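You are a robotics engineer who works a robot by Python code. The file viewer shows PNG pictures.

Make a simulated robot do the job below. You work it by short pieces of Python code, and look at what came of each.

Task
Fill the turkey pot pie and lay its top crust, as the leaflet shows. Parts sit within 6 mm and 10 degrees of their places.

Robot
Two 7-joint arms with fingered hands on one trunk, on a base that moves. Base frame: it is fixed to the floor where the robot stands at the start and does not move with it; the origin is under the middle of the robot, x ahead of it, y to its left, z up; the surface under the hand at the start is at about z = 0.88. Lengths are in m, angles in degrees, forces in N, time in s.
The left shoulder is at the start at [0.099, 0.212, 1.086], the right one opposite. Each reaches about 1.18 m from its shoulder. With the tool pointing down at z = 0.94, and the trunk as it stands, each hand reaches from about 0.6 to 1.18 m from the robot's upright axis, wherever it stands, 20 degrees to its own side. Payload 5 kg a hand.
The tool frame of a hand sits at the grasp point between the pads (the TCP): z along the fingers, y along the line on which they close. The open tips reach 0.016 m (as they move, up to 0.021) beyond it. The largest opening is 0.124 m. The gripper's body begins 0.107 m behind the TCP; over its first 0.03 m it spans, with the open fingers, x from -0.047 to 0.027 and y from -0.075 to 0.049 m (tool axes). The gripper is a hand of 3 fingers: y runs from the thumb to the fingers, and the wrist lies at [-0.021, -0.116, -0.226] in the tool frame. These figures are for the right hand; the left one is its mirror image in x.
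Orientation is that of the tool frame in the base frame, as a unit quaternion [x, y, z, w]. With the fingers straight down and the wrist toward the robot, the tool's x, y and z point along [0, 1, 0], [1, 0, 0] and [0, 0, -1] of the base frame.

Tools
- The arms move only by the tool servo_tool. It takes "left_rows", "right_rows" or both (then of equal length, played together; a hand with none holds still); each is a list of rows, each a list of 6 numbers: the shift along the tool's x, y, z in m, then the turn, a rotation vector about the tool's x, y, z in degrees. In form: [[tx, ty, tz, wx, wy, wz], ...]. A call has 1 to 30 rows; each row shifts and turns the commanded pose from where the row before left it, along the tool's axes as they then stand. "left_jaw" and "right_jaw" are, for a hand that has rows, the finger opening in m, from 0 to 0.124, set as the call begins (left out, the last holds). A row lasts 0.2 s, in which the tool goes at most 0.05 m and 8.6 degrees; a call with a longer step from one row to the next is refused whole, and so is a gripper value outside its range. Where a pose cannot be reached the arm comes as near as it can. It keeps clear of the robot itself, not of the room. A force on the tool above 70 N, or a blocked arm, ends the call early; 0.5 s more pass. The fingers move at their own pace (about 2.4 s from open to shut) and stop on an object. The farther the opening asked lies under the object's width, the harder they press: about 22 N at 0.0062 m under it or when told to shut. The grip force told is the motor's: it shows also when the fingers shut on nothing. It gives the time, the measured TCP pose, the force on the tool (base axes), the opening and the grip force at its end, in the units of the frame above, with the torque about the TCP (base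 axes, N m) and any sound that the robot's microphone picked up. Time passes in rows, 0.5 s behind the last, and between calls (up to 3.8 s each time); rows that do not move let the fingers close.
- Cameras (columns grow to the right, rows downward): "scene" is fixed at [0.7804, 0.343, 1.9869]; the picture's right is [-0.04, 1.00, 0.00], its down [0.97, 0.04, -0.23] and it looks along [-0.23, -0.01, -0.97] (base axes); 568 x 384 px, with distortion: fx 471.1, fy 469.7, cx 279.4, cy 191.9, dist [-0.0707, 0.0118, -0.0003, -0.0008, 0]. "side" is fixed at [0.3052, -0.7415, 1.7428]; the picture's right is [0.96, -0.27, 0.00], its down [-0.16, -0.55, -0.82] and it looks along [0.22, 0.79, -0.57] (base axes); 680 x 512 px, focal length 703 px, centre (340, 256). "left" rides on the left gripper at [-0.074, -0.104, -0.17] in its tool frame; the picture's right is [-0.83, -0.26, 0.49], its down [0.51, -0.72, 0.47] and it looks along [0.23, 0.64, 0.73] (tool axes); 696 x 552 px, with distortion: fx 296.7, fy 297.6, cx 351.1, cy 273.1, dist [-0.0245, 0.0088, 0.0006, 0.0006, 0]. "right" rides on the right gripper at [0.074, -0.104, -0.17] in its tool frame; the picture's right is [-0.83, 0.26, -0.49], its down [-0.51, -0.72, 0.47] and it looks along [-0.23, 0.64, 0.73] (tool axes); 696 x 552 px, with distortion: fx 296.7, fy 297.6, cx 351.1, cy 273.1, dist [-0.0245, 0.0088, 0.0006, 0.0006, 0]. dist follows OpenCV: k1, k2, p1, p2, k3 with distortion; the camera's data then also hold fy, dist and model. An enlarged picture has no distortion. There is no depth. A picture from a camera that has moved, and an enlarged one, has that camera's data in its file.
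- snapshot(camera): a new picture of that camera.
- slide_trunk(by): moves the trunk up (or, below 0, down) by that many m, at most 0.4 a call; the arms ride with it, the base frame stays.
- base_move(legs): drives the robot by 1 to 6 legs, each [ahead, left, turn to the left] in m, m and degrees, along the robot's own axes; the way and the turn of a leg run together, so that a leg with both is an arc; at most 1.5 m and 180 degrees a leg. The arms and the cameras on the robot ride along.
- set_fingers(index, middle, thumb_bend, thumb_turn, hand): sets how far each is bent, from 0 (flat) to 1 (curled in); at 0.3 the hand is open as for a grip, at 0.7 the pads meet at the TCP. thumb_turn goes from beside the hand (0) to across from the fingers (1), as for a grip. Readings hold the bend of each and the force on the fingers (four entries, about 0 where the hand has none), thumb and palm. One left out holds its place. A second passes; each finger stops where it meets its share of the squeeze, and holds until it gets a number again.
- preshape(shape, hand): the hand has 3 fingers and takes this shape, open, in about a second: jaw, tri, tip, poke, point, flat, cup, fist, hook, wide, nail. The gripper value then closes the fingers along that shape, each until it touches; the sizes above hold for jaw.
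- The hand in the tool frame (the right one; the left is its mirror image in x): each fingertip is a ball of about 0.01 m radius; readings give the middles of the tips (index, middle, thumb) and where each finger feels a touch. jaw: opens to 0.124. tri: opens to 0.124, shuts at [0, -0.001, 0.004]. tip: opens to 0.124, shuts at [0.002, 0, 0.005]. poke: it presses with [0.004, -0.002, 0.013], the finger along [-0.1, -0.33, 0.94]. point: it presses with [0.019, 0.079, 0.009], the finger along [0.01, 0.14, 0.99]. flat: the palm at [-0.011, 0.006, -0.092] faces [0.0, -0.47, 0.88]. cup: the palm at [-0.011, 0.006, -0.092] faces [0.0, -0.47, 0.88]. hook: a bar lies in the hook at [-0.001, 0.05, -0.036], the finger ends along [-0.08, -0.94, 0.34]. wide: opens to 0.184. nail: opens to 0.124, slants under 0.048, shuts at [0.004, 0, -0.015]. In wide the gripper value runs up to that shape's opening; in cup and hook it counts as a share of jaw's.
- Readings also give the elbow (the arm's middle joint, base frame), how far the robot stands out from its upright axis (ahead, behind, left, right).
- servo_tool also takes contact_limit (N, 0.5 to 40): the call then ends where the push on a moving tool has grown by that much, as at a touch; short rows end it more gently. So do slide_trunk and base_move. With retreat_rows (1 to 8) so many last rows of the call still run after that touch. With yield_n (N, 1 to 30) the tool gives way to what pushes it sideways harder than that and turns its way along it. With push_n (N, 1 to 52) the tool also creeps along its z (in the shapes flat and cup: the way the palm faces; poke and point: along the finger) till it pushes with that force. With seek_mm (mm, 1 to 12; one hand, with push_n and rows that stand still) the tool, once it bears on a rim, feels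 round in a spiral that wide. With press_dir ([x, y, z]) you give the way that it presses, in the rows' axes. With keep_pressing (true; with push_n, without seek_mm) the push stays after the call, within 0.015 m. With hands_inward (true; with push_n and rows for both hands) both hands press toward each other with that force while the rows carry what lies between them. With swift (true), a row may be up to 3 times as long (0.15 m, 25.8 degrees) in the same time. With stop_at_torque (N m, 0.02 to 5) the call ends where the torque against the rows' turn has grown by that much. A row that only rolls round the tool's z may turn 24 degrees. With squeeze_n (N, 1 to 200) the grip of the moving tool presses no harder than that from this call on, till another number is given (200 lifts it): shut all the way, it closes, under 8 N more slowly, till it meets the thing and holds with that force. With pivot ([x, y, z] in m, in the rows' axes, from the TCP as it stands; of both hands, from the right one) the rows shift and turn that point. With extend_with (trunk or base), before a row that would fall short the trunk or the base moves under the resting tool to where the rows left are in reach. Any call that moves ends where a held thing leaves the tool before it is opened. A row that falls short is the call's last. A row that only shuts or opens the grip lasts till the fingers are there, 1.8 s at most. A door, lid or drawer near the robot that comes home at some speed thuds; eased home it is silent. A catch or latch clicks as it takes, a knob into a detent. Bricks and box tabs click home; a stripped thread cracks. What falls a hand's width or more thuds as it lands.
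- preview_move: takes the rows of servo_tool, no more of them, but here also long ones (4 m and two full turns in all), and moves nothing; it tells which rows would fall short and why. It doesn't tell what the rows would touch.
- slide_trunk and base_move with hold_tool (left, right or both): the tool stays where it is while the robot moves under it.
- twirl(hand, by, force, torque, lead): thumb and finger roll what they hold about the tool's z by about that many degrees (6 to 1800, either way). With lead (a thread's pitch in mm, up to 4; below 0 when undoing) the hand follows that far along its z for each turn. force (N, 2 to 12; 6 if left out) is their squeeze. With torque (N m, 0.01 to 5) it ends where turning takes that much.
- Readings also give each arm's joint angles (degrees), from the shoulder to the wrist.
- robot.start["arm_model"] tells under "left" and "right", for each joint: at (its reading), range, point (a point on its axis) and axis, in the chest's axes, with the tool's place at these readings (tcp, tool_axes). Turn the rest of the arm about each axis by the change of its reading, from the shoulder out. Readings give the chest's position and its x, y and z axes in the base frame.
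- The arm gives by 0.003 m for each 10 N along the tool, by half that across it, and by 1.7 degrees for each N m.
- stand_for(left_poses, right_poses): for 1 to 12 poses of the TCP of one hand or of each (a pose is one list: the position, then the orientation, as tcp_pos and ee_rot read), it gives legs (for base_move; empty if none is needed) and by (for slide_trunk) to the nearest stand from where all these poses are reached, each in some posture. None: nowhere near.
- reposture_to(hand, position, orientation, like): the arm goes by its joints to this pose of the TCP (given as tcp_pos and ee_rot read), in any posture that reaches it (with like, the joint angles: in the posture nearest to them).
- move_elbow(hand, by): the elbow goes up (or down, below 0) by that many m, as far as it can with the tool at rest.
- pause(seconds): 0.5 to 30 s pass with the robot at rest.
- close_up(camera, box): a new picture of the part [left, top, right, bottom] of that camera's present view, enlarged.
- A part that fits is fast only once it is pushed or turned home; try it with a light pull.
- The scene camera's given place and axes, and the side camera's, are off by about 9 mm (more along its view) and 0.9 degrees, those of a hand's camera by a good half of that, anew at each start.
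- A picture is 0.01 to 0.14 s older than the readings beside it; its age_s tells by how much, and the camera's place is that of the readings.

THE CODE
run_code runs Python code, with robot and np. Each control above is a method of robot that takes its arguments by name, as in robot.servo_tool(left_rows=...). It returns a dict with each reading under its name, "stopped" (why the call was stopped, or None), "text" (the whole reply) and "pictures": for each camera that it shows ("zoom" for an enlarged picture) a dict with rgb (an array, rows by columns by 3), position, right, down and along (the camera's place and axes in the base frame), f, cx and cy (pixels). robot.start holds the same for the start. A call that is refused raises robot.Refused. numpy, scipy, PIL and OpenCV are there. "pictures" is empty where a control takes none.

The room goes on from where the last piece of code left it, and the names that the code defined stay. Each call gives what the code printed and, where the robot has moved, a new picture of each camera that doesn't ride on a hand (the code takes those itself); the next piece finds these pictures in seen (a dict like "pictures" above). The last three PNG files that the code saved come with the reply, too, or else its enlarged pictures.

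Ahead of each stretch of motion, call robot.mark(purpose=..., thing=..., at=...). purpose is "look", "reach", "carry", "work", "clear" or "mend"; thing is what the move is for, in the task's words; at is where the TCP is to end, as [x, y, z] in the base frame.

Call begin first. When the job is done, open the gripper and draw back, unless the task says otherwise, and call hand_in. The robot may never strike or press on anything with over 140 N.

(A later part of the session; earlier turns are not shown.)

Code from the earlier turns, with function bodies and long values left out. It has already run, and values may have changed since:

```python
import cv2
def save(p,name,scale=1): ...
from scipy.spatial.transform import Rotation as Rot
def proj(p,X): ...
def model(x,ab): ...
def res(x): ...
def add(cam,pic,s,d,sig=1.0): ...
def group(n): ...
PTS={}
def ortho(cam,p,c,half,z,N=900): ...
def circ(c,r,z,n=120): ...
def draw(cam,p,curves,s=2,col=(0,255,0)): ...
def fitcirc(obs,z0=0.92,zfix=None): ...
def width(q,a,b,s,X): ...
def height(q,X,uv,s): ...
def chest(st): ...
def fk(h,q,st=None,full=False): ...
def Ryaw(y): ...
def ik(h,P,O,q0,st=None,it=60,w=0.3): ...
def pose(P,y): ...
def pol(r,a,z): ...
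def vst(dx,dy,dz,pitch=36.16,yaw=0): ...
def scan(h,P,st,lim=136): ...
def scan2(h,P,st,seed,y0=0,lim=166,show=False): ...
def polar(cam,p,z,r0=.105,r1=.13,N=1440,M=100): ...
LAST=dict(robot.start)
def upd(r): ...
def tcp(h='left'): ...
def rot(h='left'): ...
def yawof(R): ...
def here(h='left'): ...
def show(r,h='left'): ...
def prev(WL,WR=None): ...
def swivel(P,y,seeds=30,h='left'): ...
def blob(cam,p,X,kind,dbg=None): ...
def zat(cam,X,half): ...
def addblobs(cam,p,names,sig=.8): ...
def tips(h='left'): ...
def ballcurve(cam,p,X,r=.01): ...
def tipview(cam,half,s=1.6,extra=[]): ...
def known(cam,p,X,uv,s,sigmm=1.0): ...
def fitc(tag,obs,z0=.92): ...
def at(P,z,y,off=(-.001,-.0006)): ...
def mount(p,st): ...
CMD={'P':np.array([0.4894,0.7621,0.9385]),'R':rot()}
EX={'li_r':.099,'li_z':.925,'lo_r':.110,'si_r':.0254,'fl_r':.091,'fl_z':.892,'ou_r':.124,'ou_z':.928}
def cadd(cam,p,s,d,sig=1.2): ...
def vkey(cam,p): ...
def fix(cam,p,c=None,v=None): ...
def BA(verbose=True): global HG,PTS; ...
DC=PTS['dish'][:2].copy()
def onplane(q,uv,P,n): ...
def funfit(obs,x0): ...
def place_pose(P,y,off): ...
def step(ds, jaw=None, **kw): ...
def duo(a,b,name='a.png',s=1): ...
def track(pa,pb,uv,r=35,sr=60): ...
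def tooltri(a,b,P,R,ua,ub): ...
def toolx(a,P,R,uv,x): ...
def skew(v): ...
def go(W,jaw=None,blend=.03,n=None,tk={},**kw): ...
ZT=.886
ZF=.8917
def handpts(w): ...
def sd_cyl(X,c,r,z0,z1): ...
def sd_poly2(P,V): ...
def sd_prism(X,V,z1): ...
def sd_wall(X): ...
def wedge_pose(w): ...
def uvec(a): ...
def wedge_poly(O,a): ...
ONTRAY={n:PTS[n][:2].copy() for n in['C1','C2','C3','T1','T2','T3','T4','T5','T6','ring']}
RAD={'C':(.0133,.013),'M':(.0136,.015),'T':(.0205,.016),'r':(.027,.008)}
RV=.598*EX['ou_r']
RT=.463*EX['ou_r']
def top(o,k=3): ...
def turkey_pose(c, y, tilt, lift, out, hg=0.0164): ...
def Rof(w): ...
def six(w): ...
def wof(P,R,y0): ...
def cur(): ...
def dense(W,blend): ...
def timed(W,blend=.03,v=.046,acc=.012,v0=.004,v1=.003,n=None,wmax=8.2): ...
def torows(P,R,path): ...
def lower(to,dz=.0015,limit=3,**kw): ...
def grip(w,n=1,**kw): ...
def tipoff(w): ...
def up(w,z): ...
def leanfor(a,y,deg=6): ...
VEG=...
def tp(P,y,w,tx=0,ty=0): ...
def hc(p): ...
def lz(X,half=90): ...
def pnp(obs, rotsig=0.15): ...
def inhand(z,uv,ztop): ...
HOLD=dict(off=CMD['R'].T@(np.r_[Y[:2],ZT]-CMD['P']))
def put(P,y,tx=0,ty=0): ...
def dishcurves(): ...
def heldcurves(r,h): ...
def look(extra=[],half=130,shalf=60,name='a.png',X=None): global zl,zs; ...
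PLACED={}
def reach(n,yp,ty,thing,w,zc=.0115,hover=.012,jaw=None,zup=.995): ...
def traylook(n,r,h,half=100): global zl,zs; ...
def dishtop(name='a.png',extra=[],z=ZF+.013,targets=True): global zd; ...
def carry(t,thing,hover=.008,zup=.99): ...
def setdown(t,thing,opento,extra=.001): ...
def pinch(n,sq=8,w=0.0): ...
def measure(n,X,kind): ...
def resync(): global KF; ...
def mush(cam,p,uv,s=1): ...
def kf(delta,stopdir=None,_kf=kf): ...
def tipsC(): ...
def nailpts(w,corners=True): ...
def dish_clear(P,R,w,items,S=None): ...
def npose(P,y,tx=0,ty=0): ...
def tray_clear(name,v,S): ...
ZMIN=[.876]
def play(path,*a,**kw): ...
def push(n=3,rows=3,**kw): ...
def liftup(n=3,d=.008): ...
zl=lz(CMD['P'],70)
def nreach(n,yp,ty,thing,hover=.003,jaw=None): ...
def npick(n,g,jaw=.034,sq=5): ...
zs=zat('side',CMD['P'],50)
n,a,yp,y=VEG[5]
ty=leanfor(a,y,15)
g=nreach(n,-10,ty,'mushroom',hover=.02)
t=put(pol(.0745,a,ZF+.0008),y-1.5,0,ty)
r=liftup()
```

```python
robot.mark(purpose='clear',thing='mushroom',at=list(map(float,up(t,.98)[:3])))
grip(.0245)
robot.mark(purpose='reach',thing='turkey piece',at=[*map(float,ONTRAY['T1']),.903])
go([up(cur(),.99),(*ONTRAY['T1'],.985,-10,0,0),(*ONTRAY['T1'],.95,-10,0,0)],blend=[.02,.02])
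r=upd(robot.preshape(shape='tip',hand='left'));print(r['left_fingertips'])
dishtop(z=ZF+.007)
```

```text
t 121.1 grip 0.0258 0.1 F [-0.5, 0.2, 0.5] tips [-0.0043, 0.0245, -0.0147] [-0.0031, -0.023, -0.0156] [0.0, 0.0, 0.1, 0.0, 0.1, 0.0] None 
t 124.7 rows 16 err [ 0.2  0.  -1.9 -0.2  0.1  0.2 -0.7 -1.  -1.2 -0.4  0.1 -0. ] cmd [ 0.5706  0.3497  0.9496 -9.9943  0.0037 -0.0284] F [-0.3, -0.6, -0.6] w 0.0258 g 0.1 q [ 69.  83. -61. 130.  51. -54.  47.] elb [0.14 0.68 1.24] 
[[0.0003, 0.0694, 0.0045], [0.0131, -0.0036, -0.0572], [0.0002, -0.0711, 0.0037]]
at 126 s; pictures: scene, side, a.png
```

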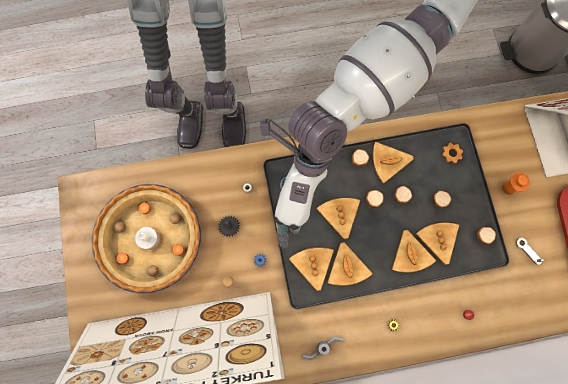

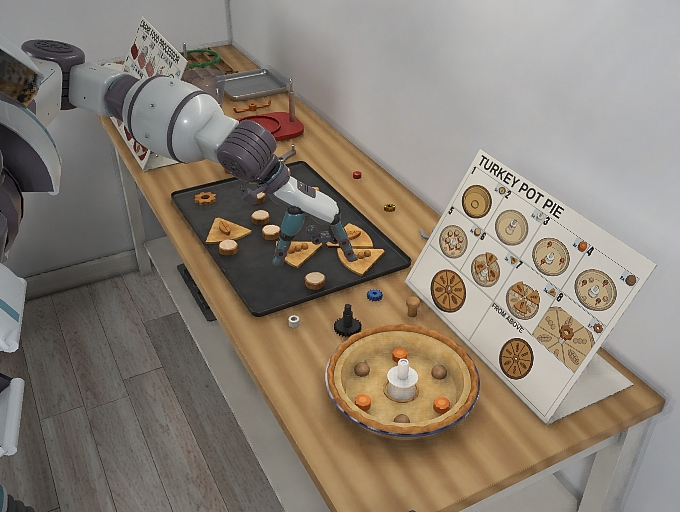

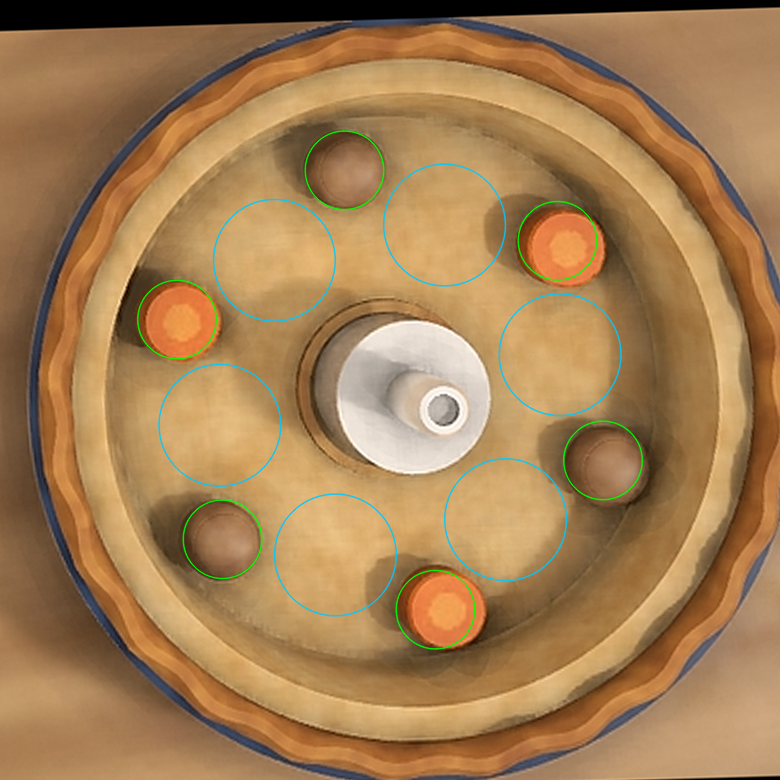

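```python
PLACED['M3']=pol(RV,251.7,0)[:2]+[-.0009,-.0016];PLACED['C1']+=[.0002,.0005]
ZF=.8922
from scipy.optimize import minimize
def tpose(c,y,tilt,lift,out,hg=.0172,off=np.array([-.0005,-.0005,0])):
    R=Ryaw(y);u=R[:,1]*out;piv=np.r_[c[:2],ZF+lift]-u*.0203;ax=np.cross(u,[0,0,1.])
    Q=Rot.from_rotvec(ax*np.radians(tilt)).as_matrix();P=np.r_[c[:2],ZF+lift+hg]-R@off
    return piv+Q@(P-piv),Q@R
def tclear(th,x,out,items,w=.0412):
    c=pol(RT+x[2]/1000,th+np.degrees(x[3]/1000/RT),0);P,R=tpose(c,x[0],x[1],x[4]/1000,out);o=dish_clear(P,R,w,items)
    for n,v in items.items(): o['piece-'+n]=np.linalg.norm(c[:2]-v[:2])-.0205-RAD[n[0]][0]
    return o,c,P,R
def topt(th,out,sg,items):
    y=th+sg*43+(0 if out>0 else 180);y=(y+170)%360-170
    def f(x): return -min(min(tclear(th,x,out,items)[0].values())*1000,2.5)+.04*abs(x[1])+.12*(x[2]**2+x[3]**2)+.15*x[4]+50*max(0,x[1]-9)+50*max(0,.5-x[4])
    best=min((minimize(f,[y,t0,0,0,1.],method='Nelder-Mead',options=dict(xatol=.05,fatol=.01,initial_simplex=np.array([y,t0,0,0,1.])+np.r_[np.zeros((1,5)),np.diag([4,2,1,1,1])])) for t0 in(4,8)),key=lambda s:s.fun)
    return best.x
for plan in([(-78.3,1,-1),(-18.3,1,-1),(221.7,1,1),(161.7,-1,1),(101.7,-1,1),(41.7,-1,1)],[(-78.3,-1,-1),(-18.3,1,-1),(221.7,1,1),(161.7,-1,1),(41.7,1,-1),(101.7,-1,1)]):
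    items=dict(PLACED)
    for i,(th,out,sg) in enumerate(plan):
        x=topt(th,out,sg,items);o,c,P,R=tclear(th,x,out,items);items['T%d'%i]=c[:2];print(th,out,sg,np.round(x,1),top(o,4))
    print()
```

```text
-78.3 1 -1 [-121.7    9.    -0.6   -0.5    0.5] wall:2.5 piece-C3:2.6 M3:2.6 disc:3.1
-18.3 1 -1 [-66.3   8.4  -0.    0.    0.5] wall:2.5 C3:2.7 piece-M1:3.4 piece-C3:5.9
221.7 1 1 [-93.1   9.   -0.3  -0.1   0.9] wall:2.5 piece-C1:2.5 M3:2.5 disc:4.7
161.7 -1 1 [24.5  4.9  0.  -0.1  0.5] wall:2.5 C1:2.5 disc:3.5 piece-M2:3.8
101.7 -1 1 [-37.5   5.7   0.2  -0.2   0.5] disc:2.5 wall:2.5 M2:2.7 piece-C2:3.5
41.7 -1 1 [-99.6   2.2   0.2   0.    4.1] T1:0.4 disc:0.4 wall:0.4 body:2.1

-78.3 -1 -1 [59.5  8.   0.3 -0.6  0.5] piece-C3:2.5 M3:2.5 disc:3.2 wall:4.3
-18.3 1 -1 [-66.3   8.4  -0.    0.    0.5] wall:2.5 C3:2.7 piece-M1:3.4 piece-C3:5.9
221.7 1 1 [-93.1   9.   -0.3  -0.1   0.9] wall:2.5 piece-C1:2.5 M3:2.5 disc:4.7
161.7 -1 1 [24.5  4.9  0.  -0.1  0.5] wall:2.5 C1:2.5 disc:3.5 piece-M2:3.8
41.7 1 -1 [-3.3  9.  -0.2  0.   0.5] M1:2.5 wall:2.6 piece-M1:3.8 piece-C2:4.3
101.7 -1 1 [-37.9   1.8  -0.3   1.2   4. ] disc:0.5 wall:0.5 T4:0.6 M2:1.6
at 126 s; pictures: none, as the robot has not moved
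```

```python
ZMIN[0]=.897
def tplan(th,out,sg,dt=0):
    x=topt(th,out,sg,PLACED);x[3]+=dt;o,c,P,R=tclear(th,x,out,PLACED);print(th,np.round(x,1),top(o,4));return x,c
def ttarget(x,c,out):
    off=HOLD['off'];P,R=tpose(c,x[0],x[1],x[4]/1000,out,hg=off[2],off=np.r_[off[:2],0]);return wof(P,R,x[0])
def tcurves():
    R=CMD['R'];a=np.linspace(0,2*np.pi,40);return [CMD['P']+(HOLD['off']+np.c_[.0181*np.cos(a),.0181*np.sin(a),np.full(40,-.016)])@R.T]
def tpinch(n):
    pinch(n,sq=8);zl=lz(CMD['P'],100);HOLD['zl']=zl
    uv,R,Y=blob('left',zl,np.r_[HOLD['from'],HG['T']],'T');print('seen off',np.round(CMD['R'].T@(Y-CMD['P'])*1000,1),round(R*1000,1))
n='T1';g=tp(np.r_[ONTRAY[n],ZT+.0125],-10,.04)
go([up(g,.925),g],blend=.01,jaw=.048,n=9)
traylook(n,.0181,.016)
tpinch(n)
x,c=tplan(-78.3,1,-1);t=ttarget(x,c,1);print(t)
carry(t,'turkey piece',hover=.018);look(tcurves())
```

```text
t 128.0 rows 9 err [-1.3  1.7 -0.8 -0.2 -0.1  0.2 -1.7  1.6  0.8 -0.3 -0.   0. ] cmd [ 0.571   0.3503  0.9028 -9.987  -0.0045 -0.0153] F [-0.2, 1.1, 0.0] w 0.0489 g 0.1 q [ 65.  82. -63. 128.  46. -50.  49.] elb [0.14 0.68 1.23] 
t 129.1 grip 0.0363 7.8 F [-0.6, 0.3, 0.5] tips [-0.0014, 0.027, 0.0057] [0.0, -0.0287, 0.0034] [4.7, 0.0, 0.1, 0.0, 4.7, 0.1] [[-0.0011, 0.0191, 0.0052], None, [-0.0006, -0.0192, 0.0026]] 
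planned off [-0.7 -0.3 16.8]
seen off [-0.9  0.1  0.8] 17.9
-78.3 [-121.7    9.    -0.6   -0.5    0.5] wall:2.5 piece-C3:2.6 M3:2.6 disc:3.1
[   0.64693847   -0.03121705    0.91253844 -121.72407081   -8.99900889   -0.        ]
t 133.8 rows 21 err [ 1.1 -0.2 -1.1  0.  -0.1  0.4 -1.6 -1.9 -0.1  0.1 -0.2  0.2] cmd [   0.647    -0.0313    0.9304 -121.7086   -8.9858    0.0044] F [-0.4, 1.3, -0.3] w 0.0362 g 7.6 q [ 85.  29. -67.  88. 108. -80. -70.] elb [0.45 0.42 1.1 ]
at 134 s; pictures: scene, side, b.png, a.png
```

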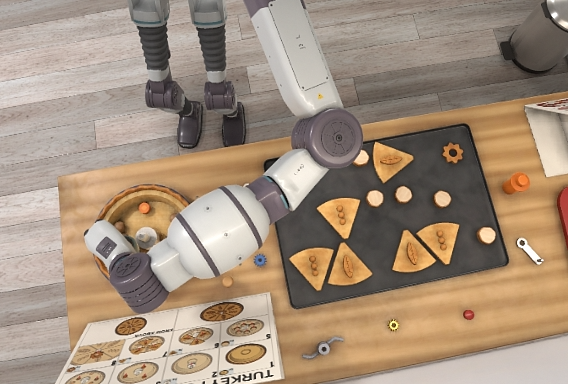

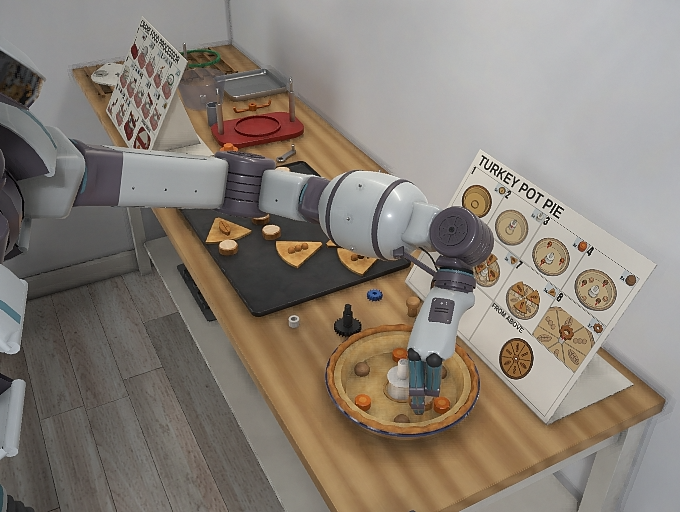

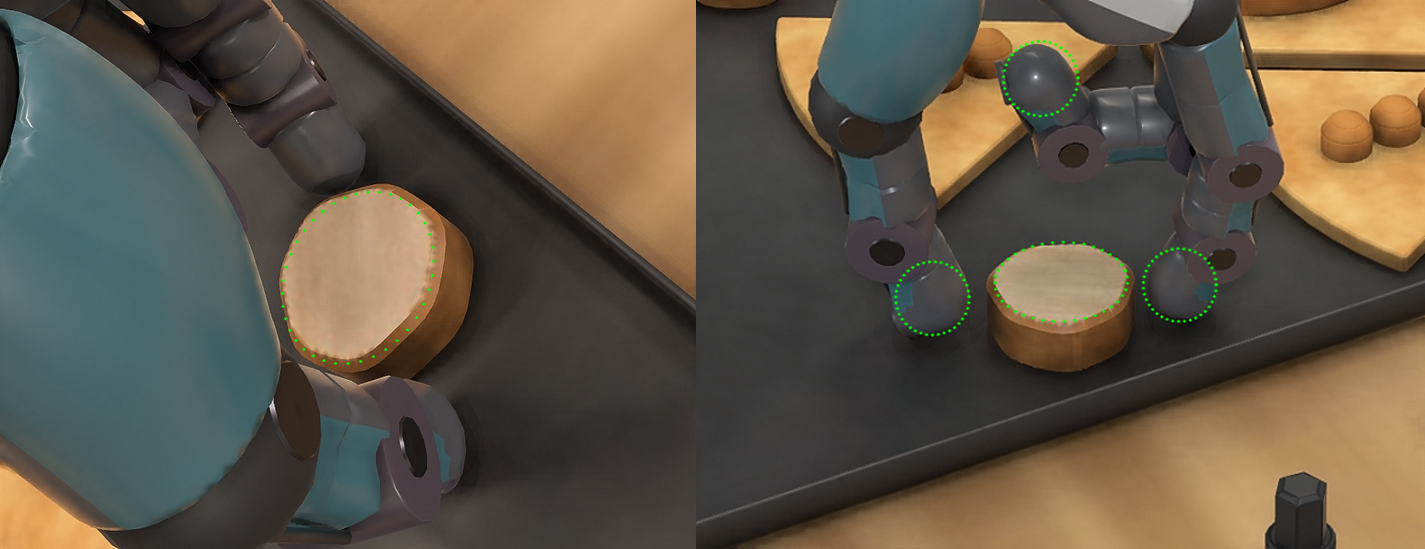

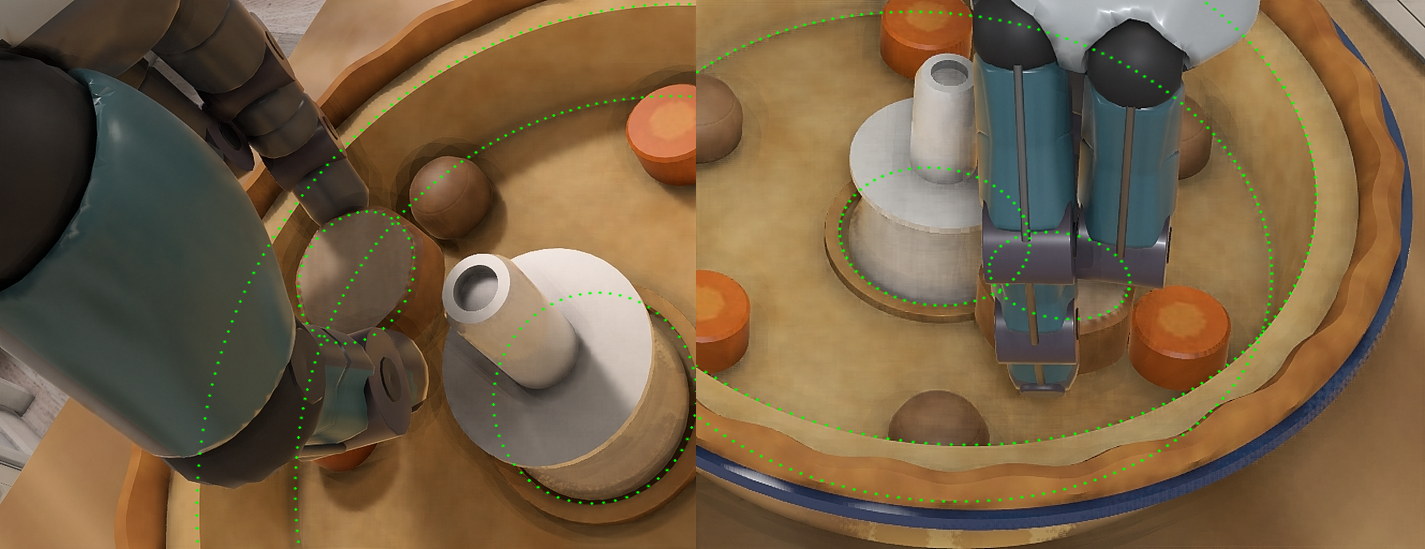

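```python
from scipy.ndimage import map_coordinates
def grads(p,s=1.2):
    g=cv2.GaussianBlur(np.log(p['rgb'].astype(np.float32)+12),(0,0),s);return cv2.Sobel(g,cv2.CV_32F,1,0)/8,cv2.Sobel(g,cv2.CV_32F,0,1)/8
def escore(q,G,X,Tn,clip=.04):
    uv=proj(q,X);t=proj(q,X+Tn*1e-4)-uv;t/=np.linalg.norm(t,axis=1,keepdims=True)+1e-12;m=uv.astype(np.float32)[None]
    gx=cv2.remap(G[0],m[...,0],m[...,1],cv2.INTER_LINEAR)[0];gy=cv2.remap(G[1],m[...,0],m[...,1],cv2.INTER_LINEAR)[0]
    n=np.linalg.norm(gx*t[:,1:2]-gy*t[:,:1],axis=1)-np.linalg.norm(gx*t[:,:1]+gy*t[:,1:2],axis=1);return np.tanh(np.maximum(n,0)/clip)
def cpts(cs,step=.0012):
    X=[];T=[]
    for c,r,z in cs:
        n=int(2*np.pi*r/step*(1 if r<.04 else .5));a=np.arange(n)*2*np.pi/n;X.append(np.c_[c[0]+r*np.cos(a),c[1]+r*np.sin(a),np.full(n,z)]);T.append(np.c_[-np.sin(a),np.cos(a),0*a])
    return np.vstack(X),np.vstack(T)
def search(f,dims=3,rng=.004):
    g=np.arange(-rng,rng+1e-9,.001);C=np.array(np.meshgrid(g,g,g if dims==3 else[0.])).reshape(3,-1).T
    s=np.array([f(c,0) for c in C]);best=C[np.argmax(s)]
    for st in(.0005,.00025):
        g=np.array([-2,-1,0,1,2])*st;C=best+np.array(np.meshgrid(g,g,g if dims==3 else[0.])).reshape(3,-1).T;s=np.array([f(c,1) for c in C]);best=C[np.argmax(s)]
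    return best,s.max()
def fitshift(views,X,T,dims=3,rng=.004,prior=0):
    Gs=[(fix(c,p),grads(p,2.2),grads(p,1.1)) for c,p in views]
    return search(lambda d,k:sum(escore(q,(G0,G1)[k],X+d,T).sum() for q,G0,G1 in Gs)-prior*(d@d)*1e6,dims,rng)
# funnel from the earlier clear scene view and side view
zz=zs
X,T=cpts([(DC,.0075,.9535),(DC,.0050,.9535),(DC,.0251,.9225)])
d,s=fitshift([('scene',zd),('side',zz)],X,T);print('funnel',d*1000,s,len(X));FUN=np.r_[DC,.9535]+d
def dishmodel(veg=True):
    cs=[(FUN,.0075,FUN[2]),(FUN,.0050,FUN[2]),(DC,EX['li_r'],EX['li_z']),(DC,EX['lo_r'],EX['li_z'])]
    if veg: cs+=[(FUN,.0251,FUN[2]-.031),(DC,EX['si_r'],PTS['dish'][2]),(DC,.0299,PTS['dish'][2])]+[(PLACED[k],.0128,ZF+.0135) for k in('C1','C2','C3')]
    return cpts(cs)
X,T=dishmodel();print('dish in scene',fitshift([('scene',zd)],X,T,2))
d,s=fitshift([('left',zl)],X,T,3,prior=1);print('hand offset',-d*1000,s,len(X))
save(draw('left',zl,[X+d],1.5),'a.png')
```

```text
funnel [ 0.5 -0.5  1. ] 311.83917494315983 196
dish in scene (array([0.00025, 0.00025, 0.     ]), np.float64(1126.2136979531824))
hand offset [-0.   -0.    0.75] 468.01017276298467 1239
at 134 s; pictures: a.png
```

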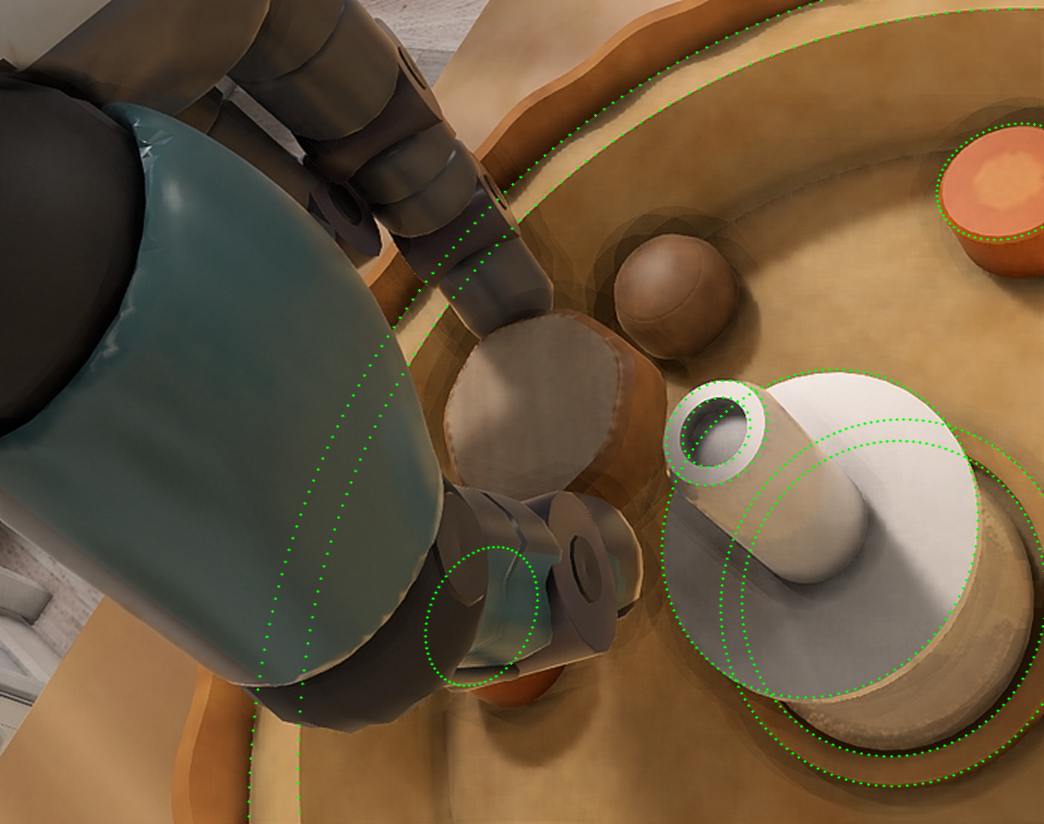

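```python
def handfix(veg=True,apply=.7):
    X,T=dishmodel(veg);d,s=fitshift([('left',zl)],X,T,3,prior=1);print('hand offset',-d*1000,round(s))
    if s>200: CMD['P']=CMD['P']-apply*d
    return d
CMD['P'][2]+=.0005
lower(up(t,t[2]-.0005),dz=.003,limit=2.2)
robot.mark(purpose='clear',thing='turkey piece',at=list(map(float,up(t,.99)[:3])))
grip(.0415)
look(name='c.png')
```

```text
t 135.5 rows 7 err [ 1.1  1.  -0.6  0.  -0.1  0.4 -1.5  0.4  1.  -0.  -0.2  0.3] cmd [   0.647    -0.0311    0.9121 -121.7025   -8.9925    0.0112] F [0.6, 1.0, 0.8] w 0.0362 g 8.0 q [ 84.  29. -67.  87. 107. -80. -71.] elb [0.45 0.41 1.09] 
t 136.6 grip 0.0411 0.0 F [-0.1, -1.2, 2.5] tips [-0.0012, 0.0293, 0.0051] [-0.0007, -0.0302, 0.0032] [0.1, 0.0, 0.0, 0.0, 2.0, 0.0] [None, None, [-0.0048, -0.0343, 0.0155]]
at 137 s; pictures: scene, side, c.png
```

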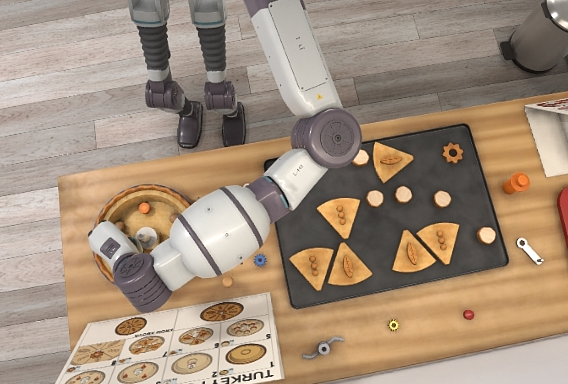

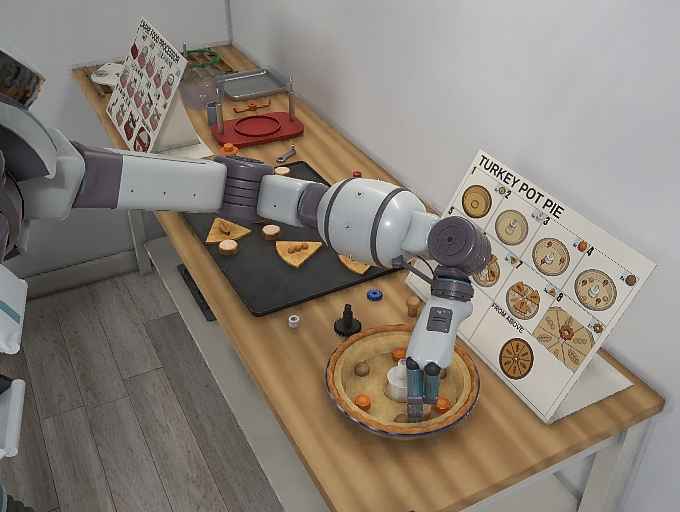

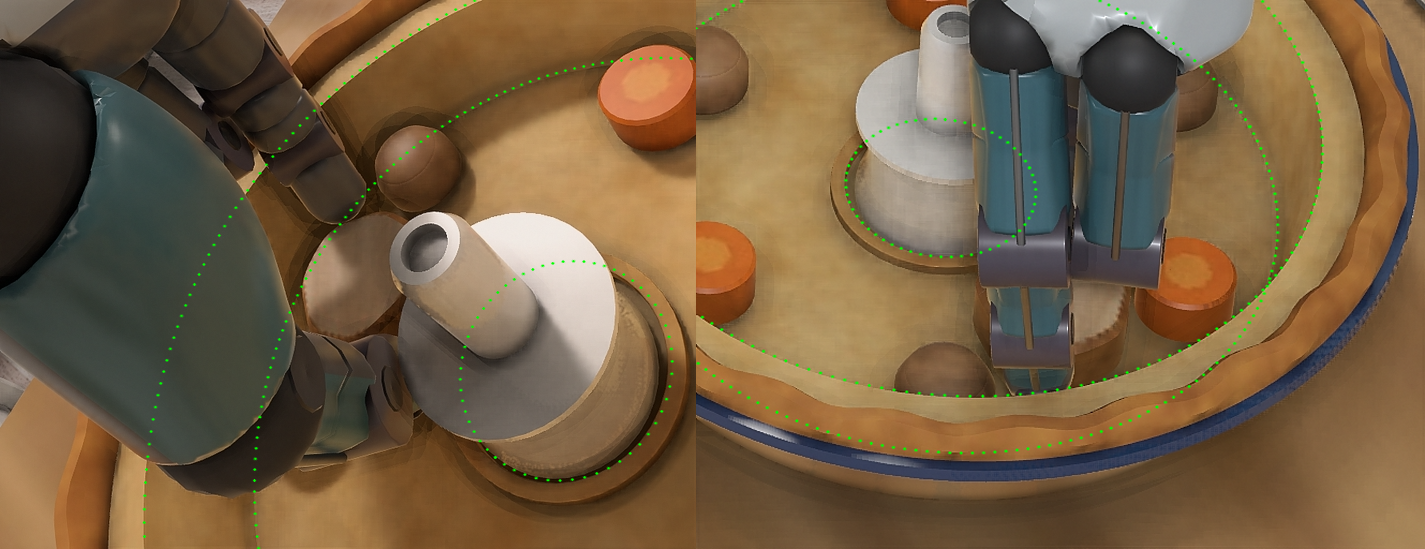

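```python
def tyaws(n,w=.047):
    print(n,' '.join('%d:%.0f%s'%(yy,1000*c[0],c[1]) for yy in range(-140,41,10) for c in[tray_clear(n,tp(np.r_[ONTRAY[n],ZT+.0125],yy,.04),handpts(w))]))
def treach(n,yp):
    g=tp(np.r_[ONTRAY[n],ZT+.0125],yp,.04)
    robot.mark(purpose='reach',thing='turkey piece',at=list(map(float,g[:3])))
    go([up(cur(),1.0),up(g,.975),up(g,g[2]+.022)],blend=[.015,.02]);return g
for k in['T2','T3','T4','T5','T6']: tyaws(k)
n='T2';g=treach(n,-42)
measure('T1',pol(RT,-78.3,ZF+.016),'T');dishtop(z=ZF+.014);traylook(n,.0181,.016)
```

```text
T2 -140:-3rim0 -130:-0rim0 -120:-0L3 -110:-3L3 -100:-3L3 -90:-3L3 -80:-3L3 -70:-3L3 -60:-3L3 -50:0L3 -40:4L3 -30:1rim0 -20:-3rim0 -10:-5rim0 0:-6rim0 10:-6rim0 20:-6rim0 30:-6rim0 40:-4rim0
T3 -140:23B1 -130:18B1 -120:13B1 -110:8B1 -100:2B1 -90:-2B1 -80:-3B1 -70:-1B1 -60:2B1 -50:5B1 -40:6L3 -30:4L3 -20:6L3 -10:9L3 0:13L3 10:18L3 20:23L3 30:28B1 40:23B1
T4 -140:8L3 -130:9L3 -120:10L3 -110:6T3 -100:3T3 -90:1T3 -80:0T3 -70:2T3 -60:3T3 -50:7T3 -40:14T3 -30:22T3 -20:24L3 -10:19L3 0:15L3 10:12L3 20:10L3 30:8L3 40:8L3
T5 -140:21B3 -130:25B3 -120:24T4 -110:21T4 -100:22T4 -90:22T4 -80:21T4 -70:24T4 -60:30T4 -50:27B3 -40:22B3 -30:18B3 -20:16B3 -10:14B3 0:13B3 10:13B3 20:14B3 30:17B3 40:19B3
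T6 -140:8rim2 -130:3rim2 -120:-1rim2 -110:-4rim2 -100:-6rim2 -90:-7rim2 -80:-7rim2 -70:-7rim2 -60:-7rim2 -50:-5rim2 -40:-3rim2 -30:1rim2 -20:5rim2 -10:10rim2 0:16rim2 10:22rim2 20:20rim2 30:14rim2 40:9rim2
t 141.0 rows 20 err [-0.4  1.  -1.3 -0.   0.1 -0.2  0.5 -0.4  1.1 -0.2  0.1 -0.3] cmd [  0.4225   0.5145   0.9248 -42.0184   0.0005  -0.0126] F [0.0, 0.3, 0.0] w 0.0409 g 0.1 q [ 67. 109. -75. 122. 120. -29. -52.] elb [-0.02  0.68  1.38] 
T1 scene [-1.1  0.3] 17.9 side [-0.9  1.3] 17.8 tri [-1.1  0.6  0.7]
at 141 s; pictures: scene, side, a.png, b.png
```

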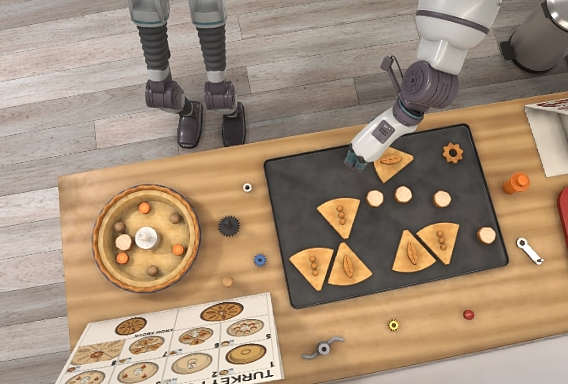

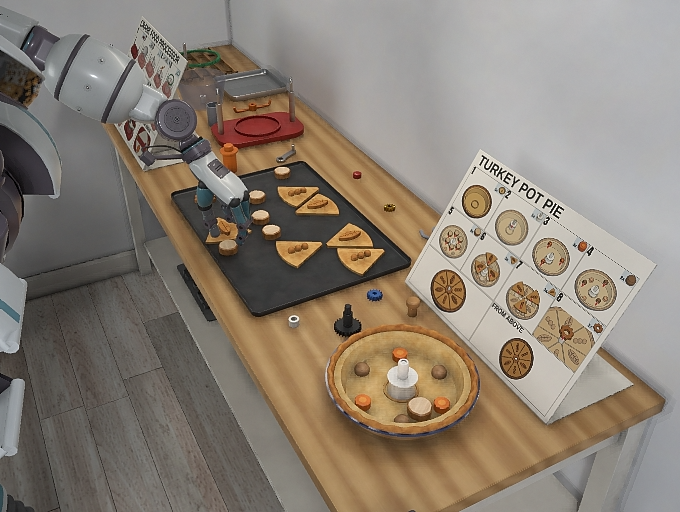

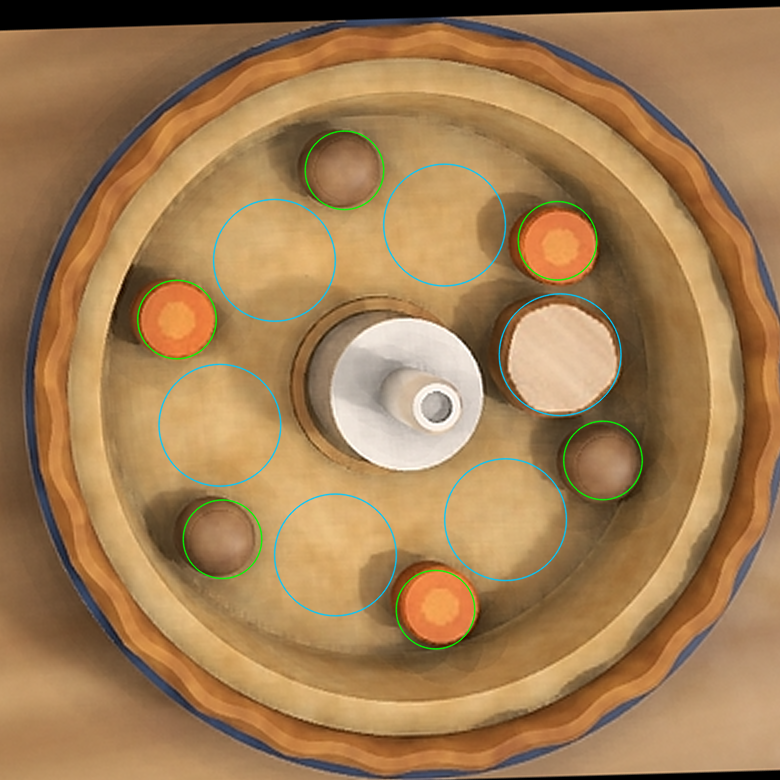

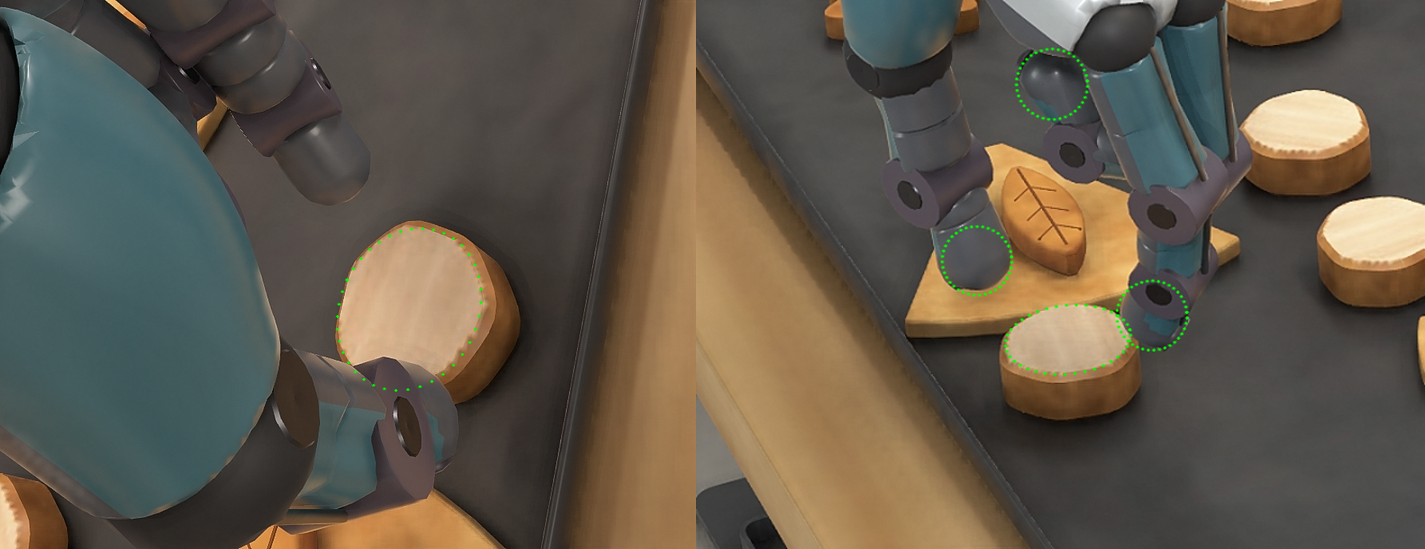

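```python
def tcycle(n,g,th,out,sg,dt=0):
    global t
    g=g.copy();g[3:]=[g[3],0,0]
    go([g],jaw=.047,n=4);tpinch(n)
    x,c=tplan(th,out,sg,dt);t=ttarget(x,c,out)
    carry(t,'turkey piece',hover=.018)
    assert LAST['left_grip_width']>.03 and not LAST['stopped']
    look(tcurves(),name='c.png');d=handfix();assert np.abs(d).max()<.0035
def trelease():
    lower(up(t,t[2]+.0002),dz=.003,limit=2.2)
    robot.mark(purpose='clear',thing='turkey piece',at=list(map(float,up(t,.99)[:3])))
    grip(max(.0415,LAST['left_grip_width']+.005))
tcycle('T2',g,-18.3,1,-1,dt=-1.2);trelease()
n='T3';g=treach(n,-120)
measure('T2',pol(RT,-18.3,ZF+.016),'T');dishtop(z=ZF+.014);traylook(n,.0181,.016)
```

```text
t 142.2 rows 4 err [-0.4 -1.  -0.4 -0.   0.1 -0.2 -1.7 -0.9 -0.2 -0.1  0.2 -0.3] cmd [  0.4222   0.5143   0.9027 -42.0052   0.0019  -0.0126] F [0.3, -0.5, -0.5] w 0.0454 g 0.1 q [ 66. 107. -77. 121. 120. -27. -53.] elb [-0.01  0.68  1.37] 
t 143.5 grip 0.037 7.9 F [-0.9, 0.5, 0.2] tips [-0.0008, 0.0266, 0.0052] [-0.0002, -0.0274, 0.0027] [6.2, 0.0, 0.0, 0.0, 6.2, 0.0] [[-0.0013, 0.0206, 0.0049], None, [0.0001, -0.0189, 0.0031]] 
planned off [-0.3 -0.5 16.7]
seen off [0.7 0.9 0.7] 17.7
-18.3 [-66.3   8.4  -0.   -1.2   0.5] C3:2.0 wall:2.3 piece-M1:4.6 piece-C3:4.7
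t 148.0 rows 20 err [-0.3  1.6 -1.8  0.1  0.   0.  -0.3  1.2 -0.2 -0.   0.   0. ] cmd [  0.6876   0.0072   0.9299 -66.2722  -8.4245  -0.0027] F [0.7, 0.6, -0.8] w 0.0371 g 7.6 q [ 76.  40. -61. 106.  73. -55. -12.] elb [0.38 0.5  1.07] 
hand offset [-1.25  0.75 -0.5 ] 464
t 149.5 rows 6 err [ 0.5 -0.6 -0.5  0.1  0.1  0.2 -0.1 -0.2  0.2  0.1 -0.   0.1] cmd [  0.6877   0.0069   0.9123 -66.2671  -8.4306   0.0019] F [0.1, -0.3, -0.5] w 0.0371 g 7.9 q [ 75.  40. -62. 105.  72. -54. -12.] elb [0.38 0.5  1.07] 
t 150.6 grip 0.041 0.0 F [-0.1, 1.1, 0.2] tips [-0.001, 0.0303, 0.0057] [-0.0005, -0.0304, 0.0024] [0.1, 0.0, 0.1, 0.0, 0.1, 0.1] None 
t 155.0 rows 20 err [ 1.7 -0.   1.2  0.1 -0.1  0.1 -2.  -0.6  1.5  0.1  0.   0.1] cmd [   0.5218    0.5471    0.9251 -119.9912    0.0198   -0.0064] F [0.4, 0.4, 0.2] w 0.0433 g 0.2 q [  67.   78.  -52.   90.  116.  -96. -111.] elb [0.16 0.68 1.21] 
T2 scene [-0.6 -1.2] 17.9 side [-0.3 -0.5] 17.8 tri [-0.6 -1.   0.6]
at 155 s; pictures: scene, side, c.png, a.png, b.png
```

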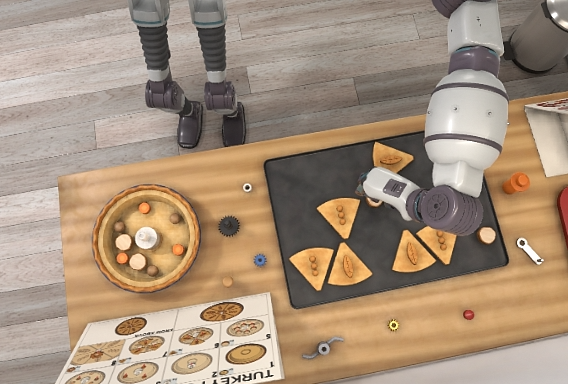

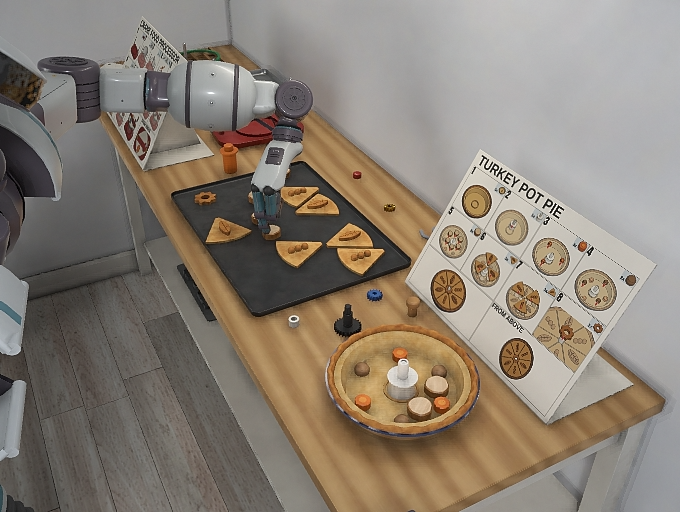

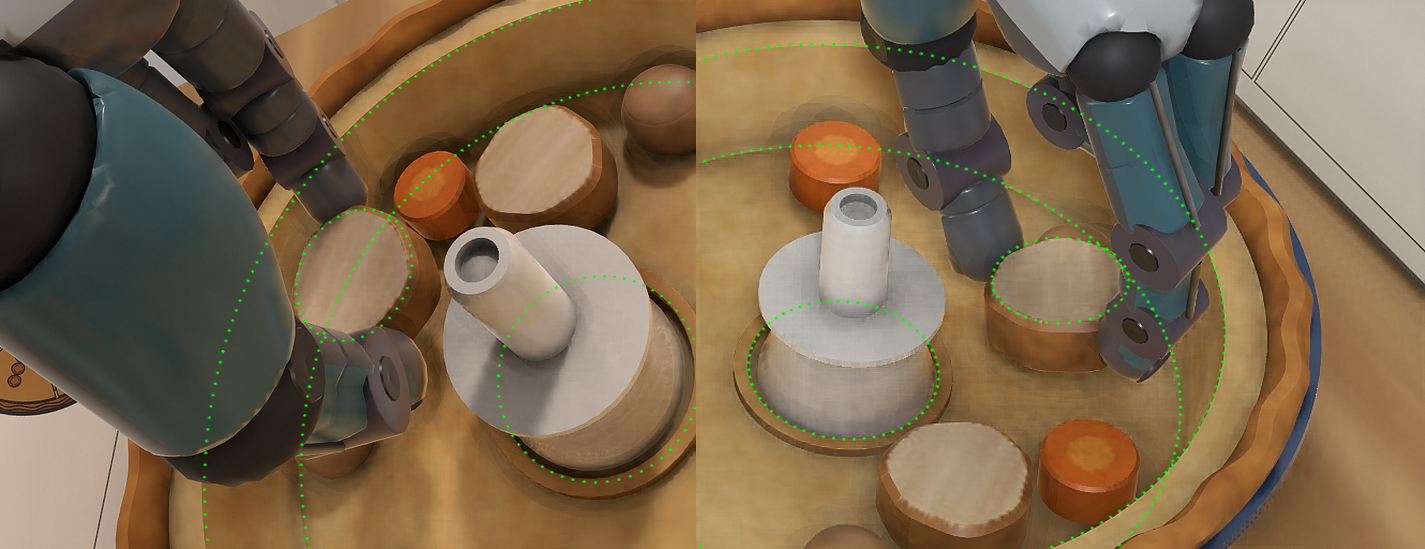

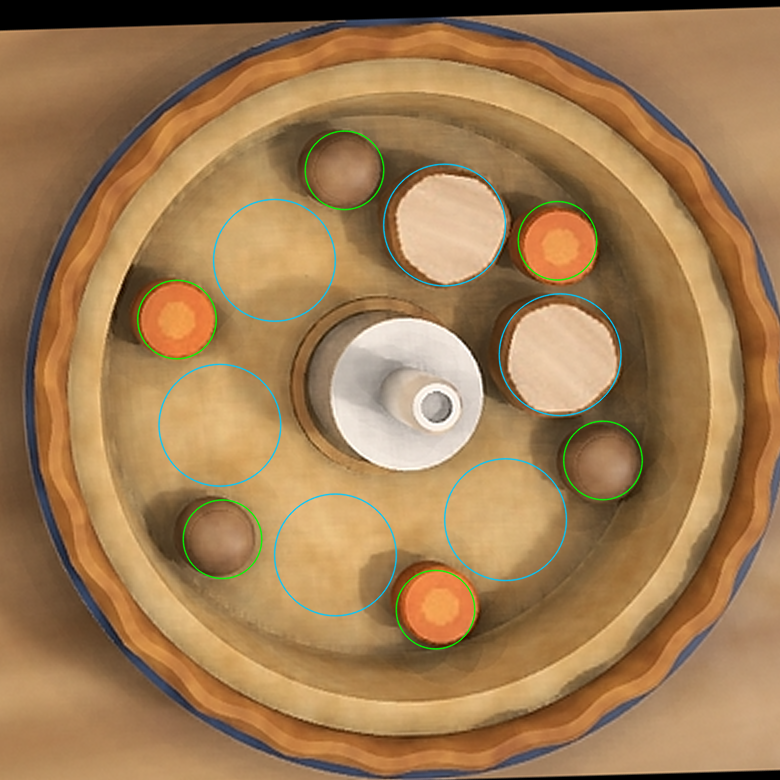

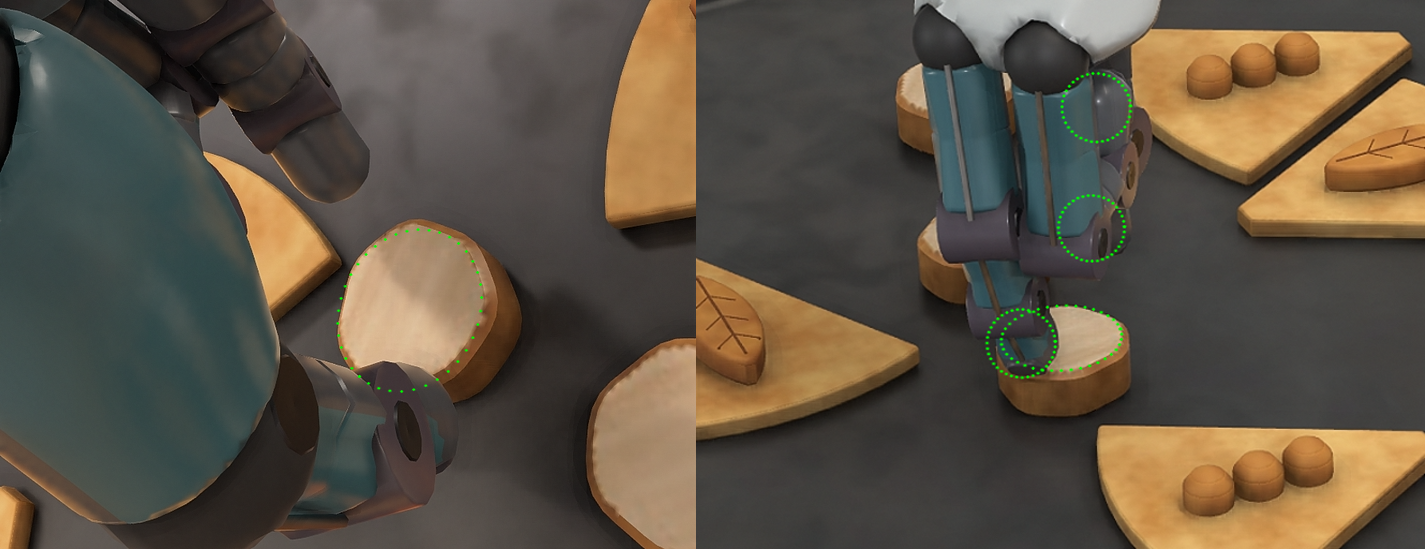

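```python
def tcycle(n,g,th,out,sg,dt=0):
    global t
    go([g],jaw=.048,n=4);tpinch(n)
    x,c=tplan(th,out,sg,dt);t=ttarget(x,c,out)
    carry(t,'turkey piece',hover=.018)
    assert LAST['left_grip_width']>.03 and not LAST['stopped']
    look(tcurves(),name='c.png');d=handfix();assert np.abs(d).max()<.0035
tcycle('T3',g,221.7,1,1);trelease()
n='T6';g=treach(n,5)
measure('T3',pol(RT,221.7,ZF+.016),'T');dishtop(z=ZF+.014);traylook(n,.0181,.016)
```

```text
t 156.2 rows 4 err [ 1.  -0.4  1.   0.1 -0.1  0.1 -1.6  0.7  1.6  0.1  0.1  0.2] cmd [   0.5218    0.5472    0.9031 -119.9887    0.0152   -0.0065] F [0.2, 0.8, 0.2] w 0.0476 g 0.2 q [  65.   78.  -52.   90.  115.  -94. -112.] elb [0.16 0.67 1.21] 
t 157.3 grip 0.0377 8.3 F [-1.3, 0.1, -0.4] tips [-0.0006, 0.0265, 0.0059] [-0.0007, -0.0287, 0.0032] [4.7, 0.0, 0.0, 0.0, 4.6, 0.0] [[0.0002, 0.0188, 0.0053], None, [0.0002, -0.0204, 0.0046]] 
planned off [-0.5 -0.5 17.1]
seen off [-0.6 -0.8  1.1] 18.0
221.7 [-93.1   9.   -0.3  -0.1   0.9] wall:2.5 piece-C1:2.5 M3:2.5 disc:4.7
t 161.7 rows 20 err [ 2.2  0.2  0.6  0.1 -0.1 -0.1  1.3  1.3  0.2  0.  -0.2 -0.1] cmd [  0.5919  -0.0132   0.9314 -93.1247  -8.9572   0.0131] F [-0.4, 0.0, 1.0] w 0.0364 g 7.9 q [ 75.  40. -61. 110.  90. -63. -38.] elb [0.37 0.49 1.06] 
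hand offset [-0.    1.25  0.75] 342
t 163.4 rows 7 err [-0.7  0.2  0.1  0.1 -0.1 -0.1 -1.4 -1.5  0.5 -0.2 -0.1 -0.2] cmd [  0.5913  -0.0134   0.9136 -93.1514  -8.9627   0.0112] F [0.1, -0.3, 1.3] w 0.0364 g 7.8 q [ 74.  40. -62. 109.  90. -62. -38.] elb [0.37 0.5  1.06] 
t 164.5 grip 0.0398 0.1 F [-0.1, 0.4, 0.0] tips [-0.0013, 0.0294, 0.0052] [-0.0005, -0.0313, 0.0039] [0.0, 0.0, 0.0, 0.1, 0.1, 0.1] None 
t 170.0 rows 25 err [ 0.6 -1.3 -0.7 -0.2  0.1  0.2  0.3 -1.9 -0.1 -0.3 -0.   0.1] cmd [ 0.6032  0.8102  0.9245  5.003   0.0064 -0.0273] F [-0.6, 0.1, -0.9] w 0.0419 g 0.0 q [ 58.  91. -55.  78. 104. -35. -13.] elb [0.09 0.69 1.29] 
T3 scene [-0.7 -1.6] 17.9 side [-0.2 -0.5] 17.8 tri [-0.5 -1.3  0.9]
at 170 s; pictures: scene, side, c.png, a.png, b.png
```

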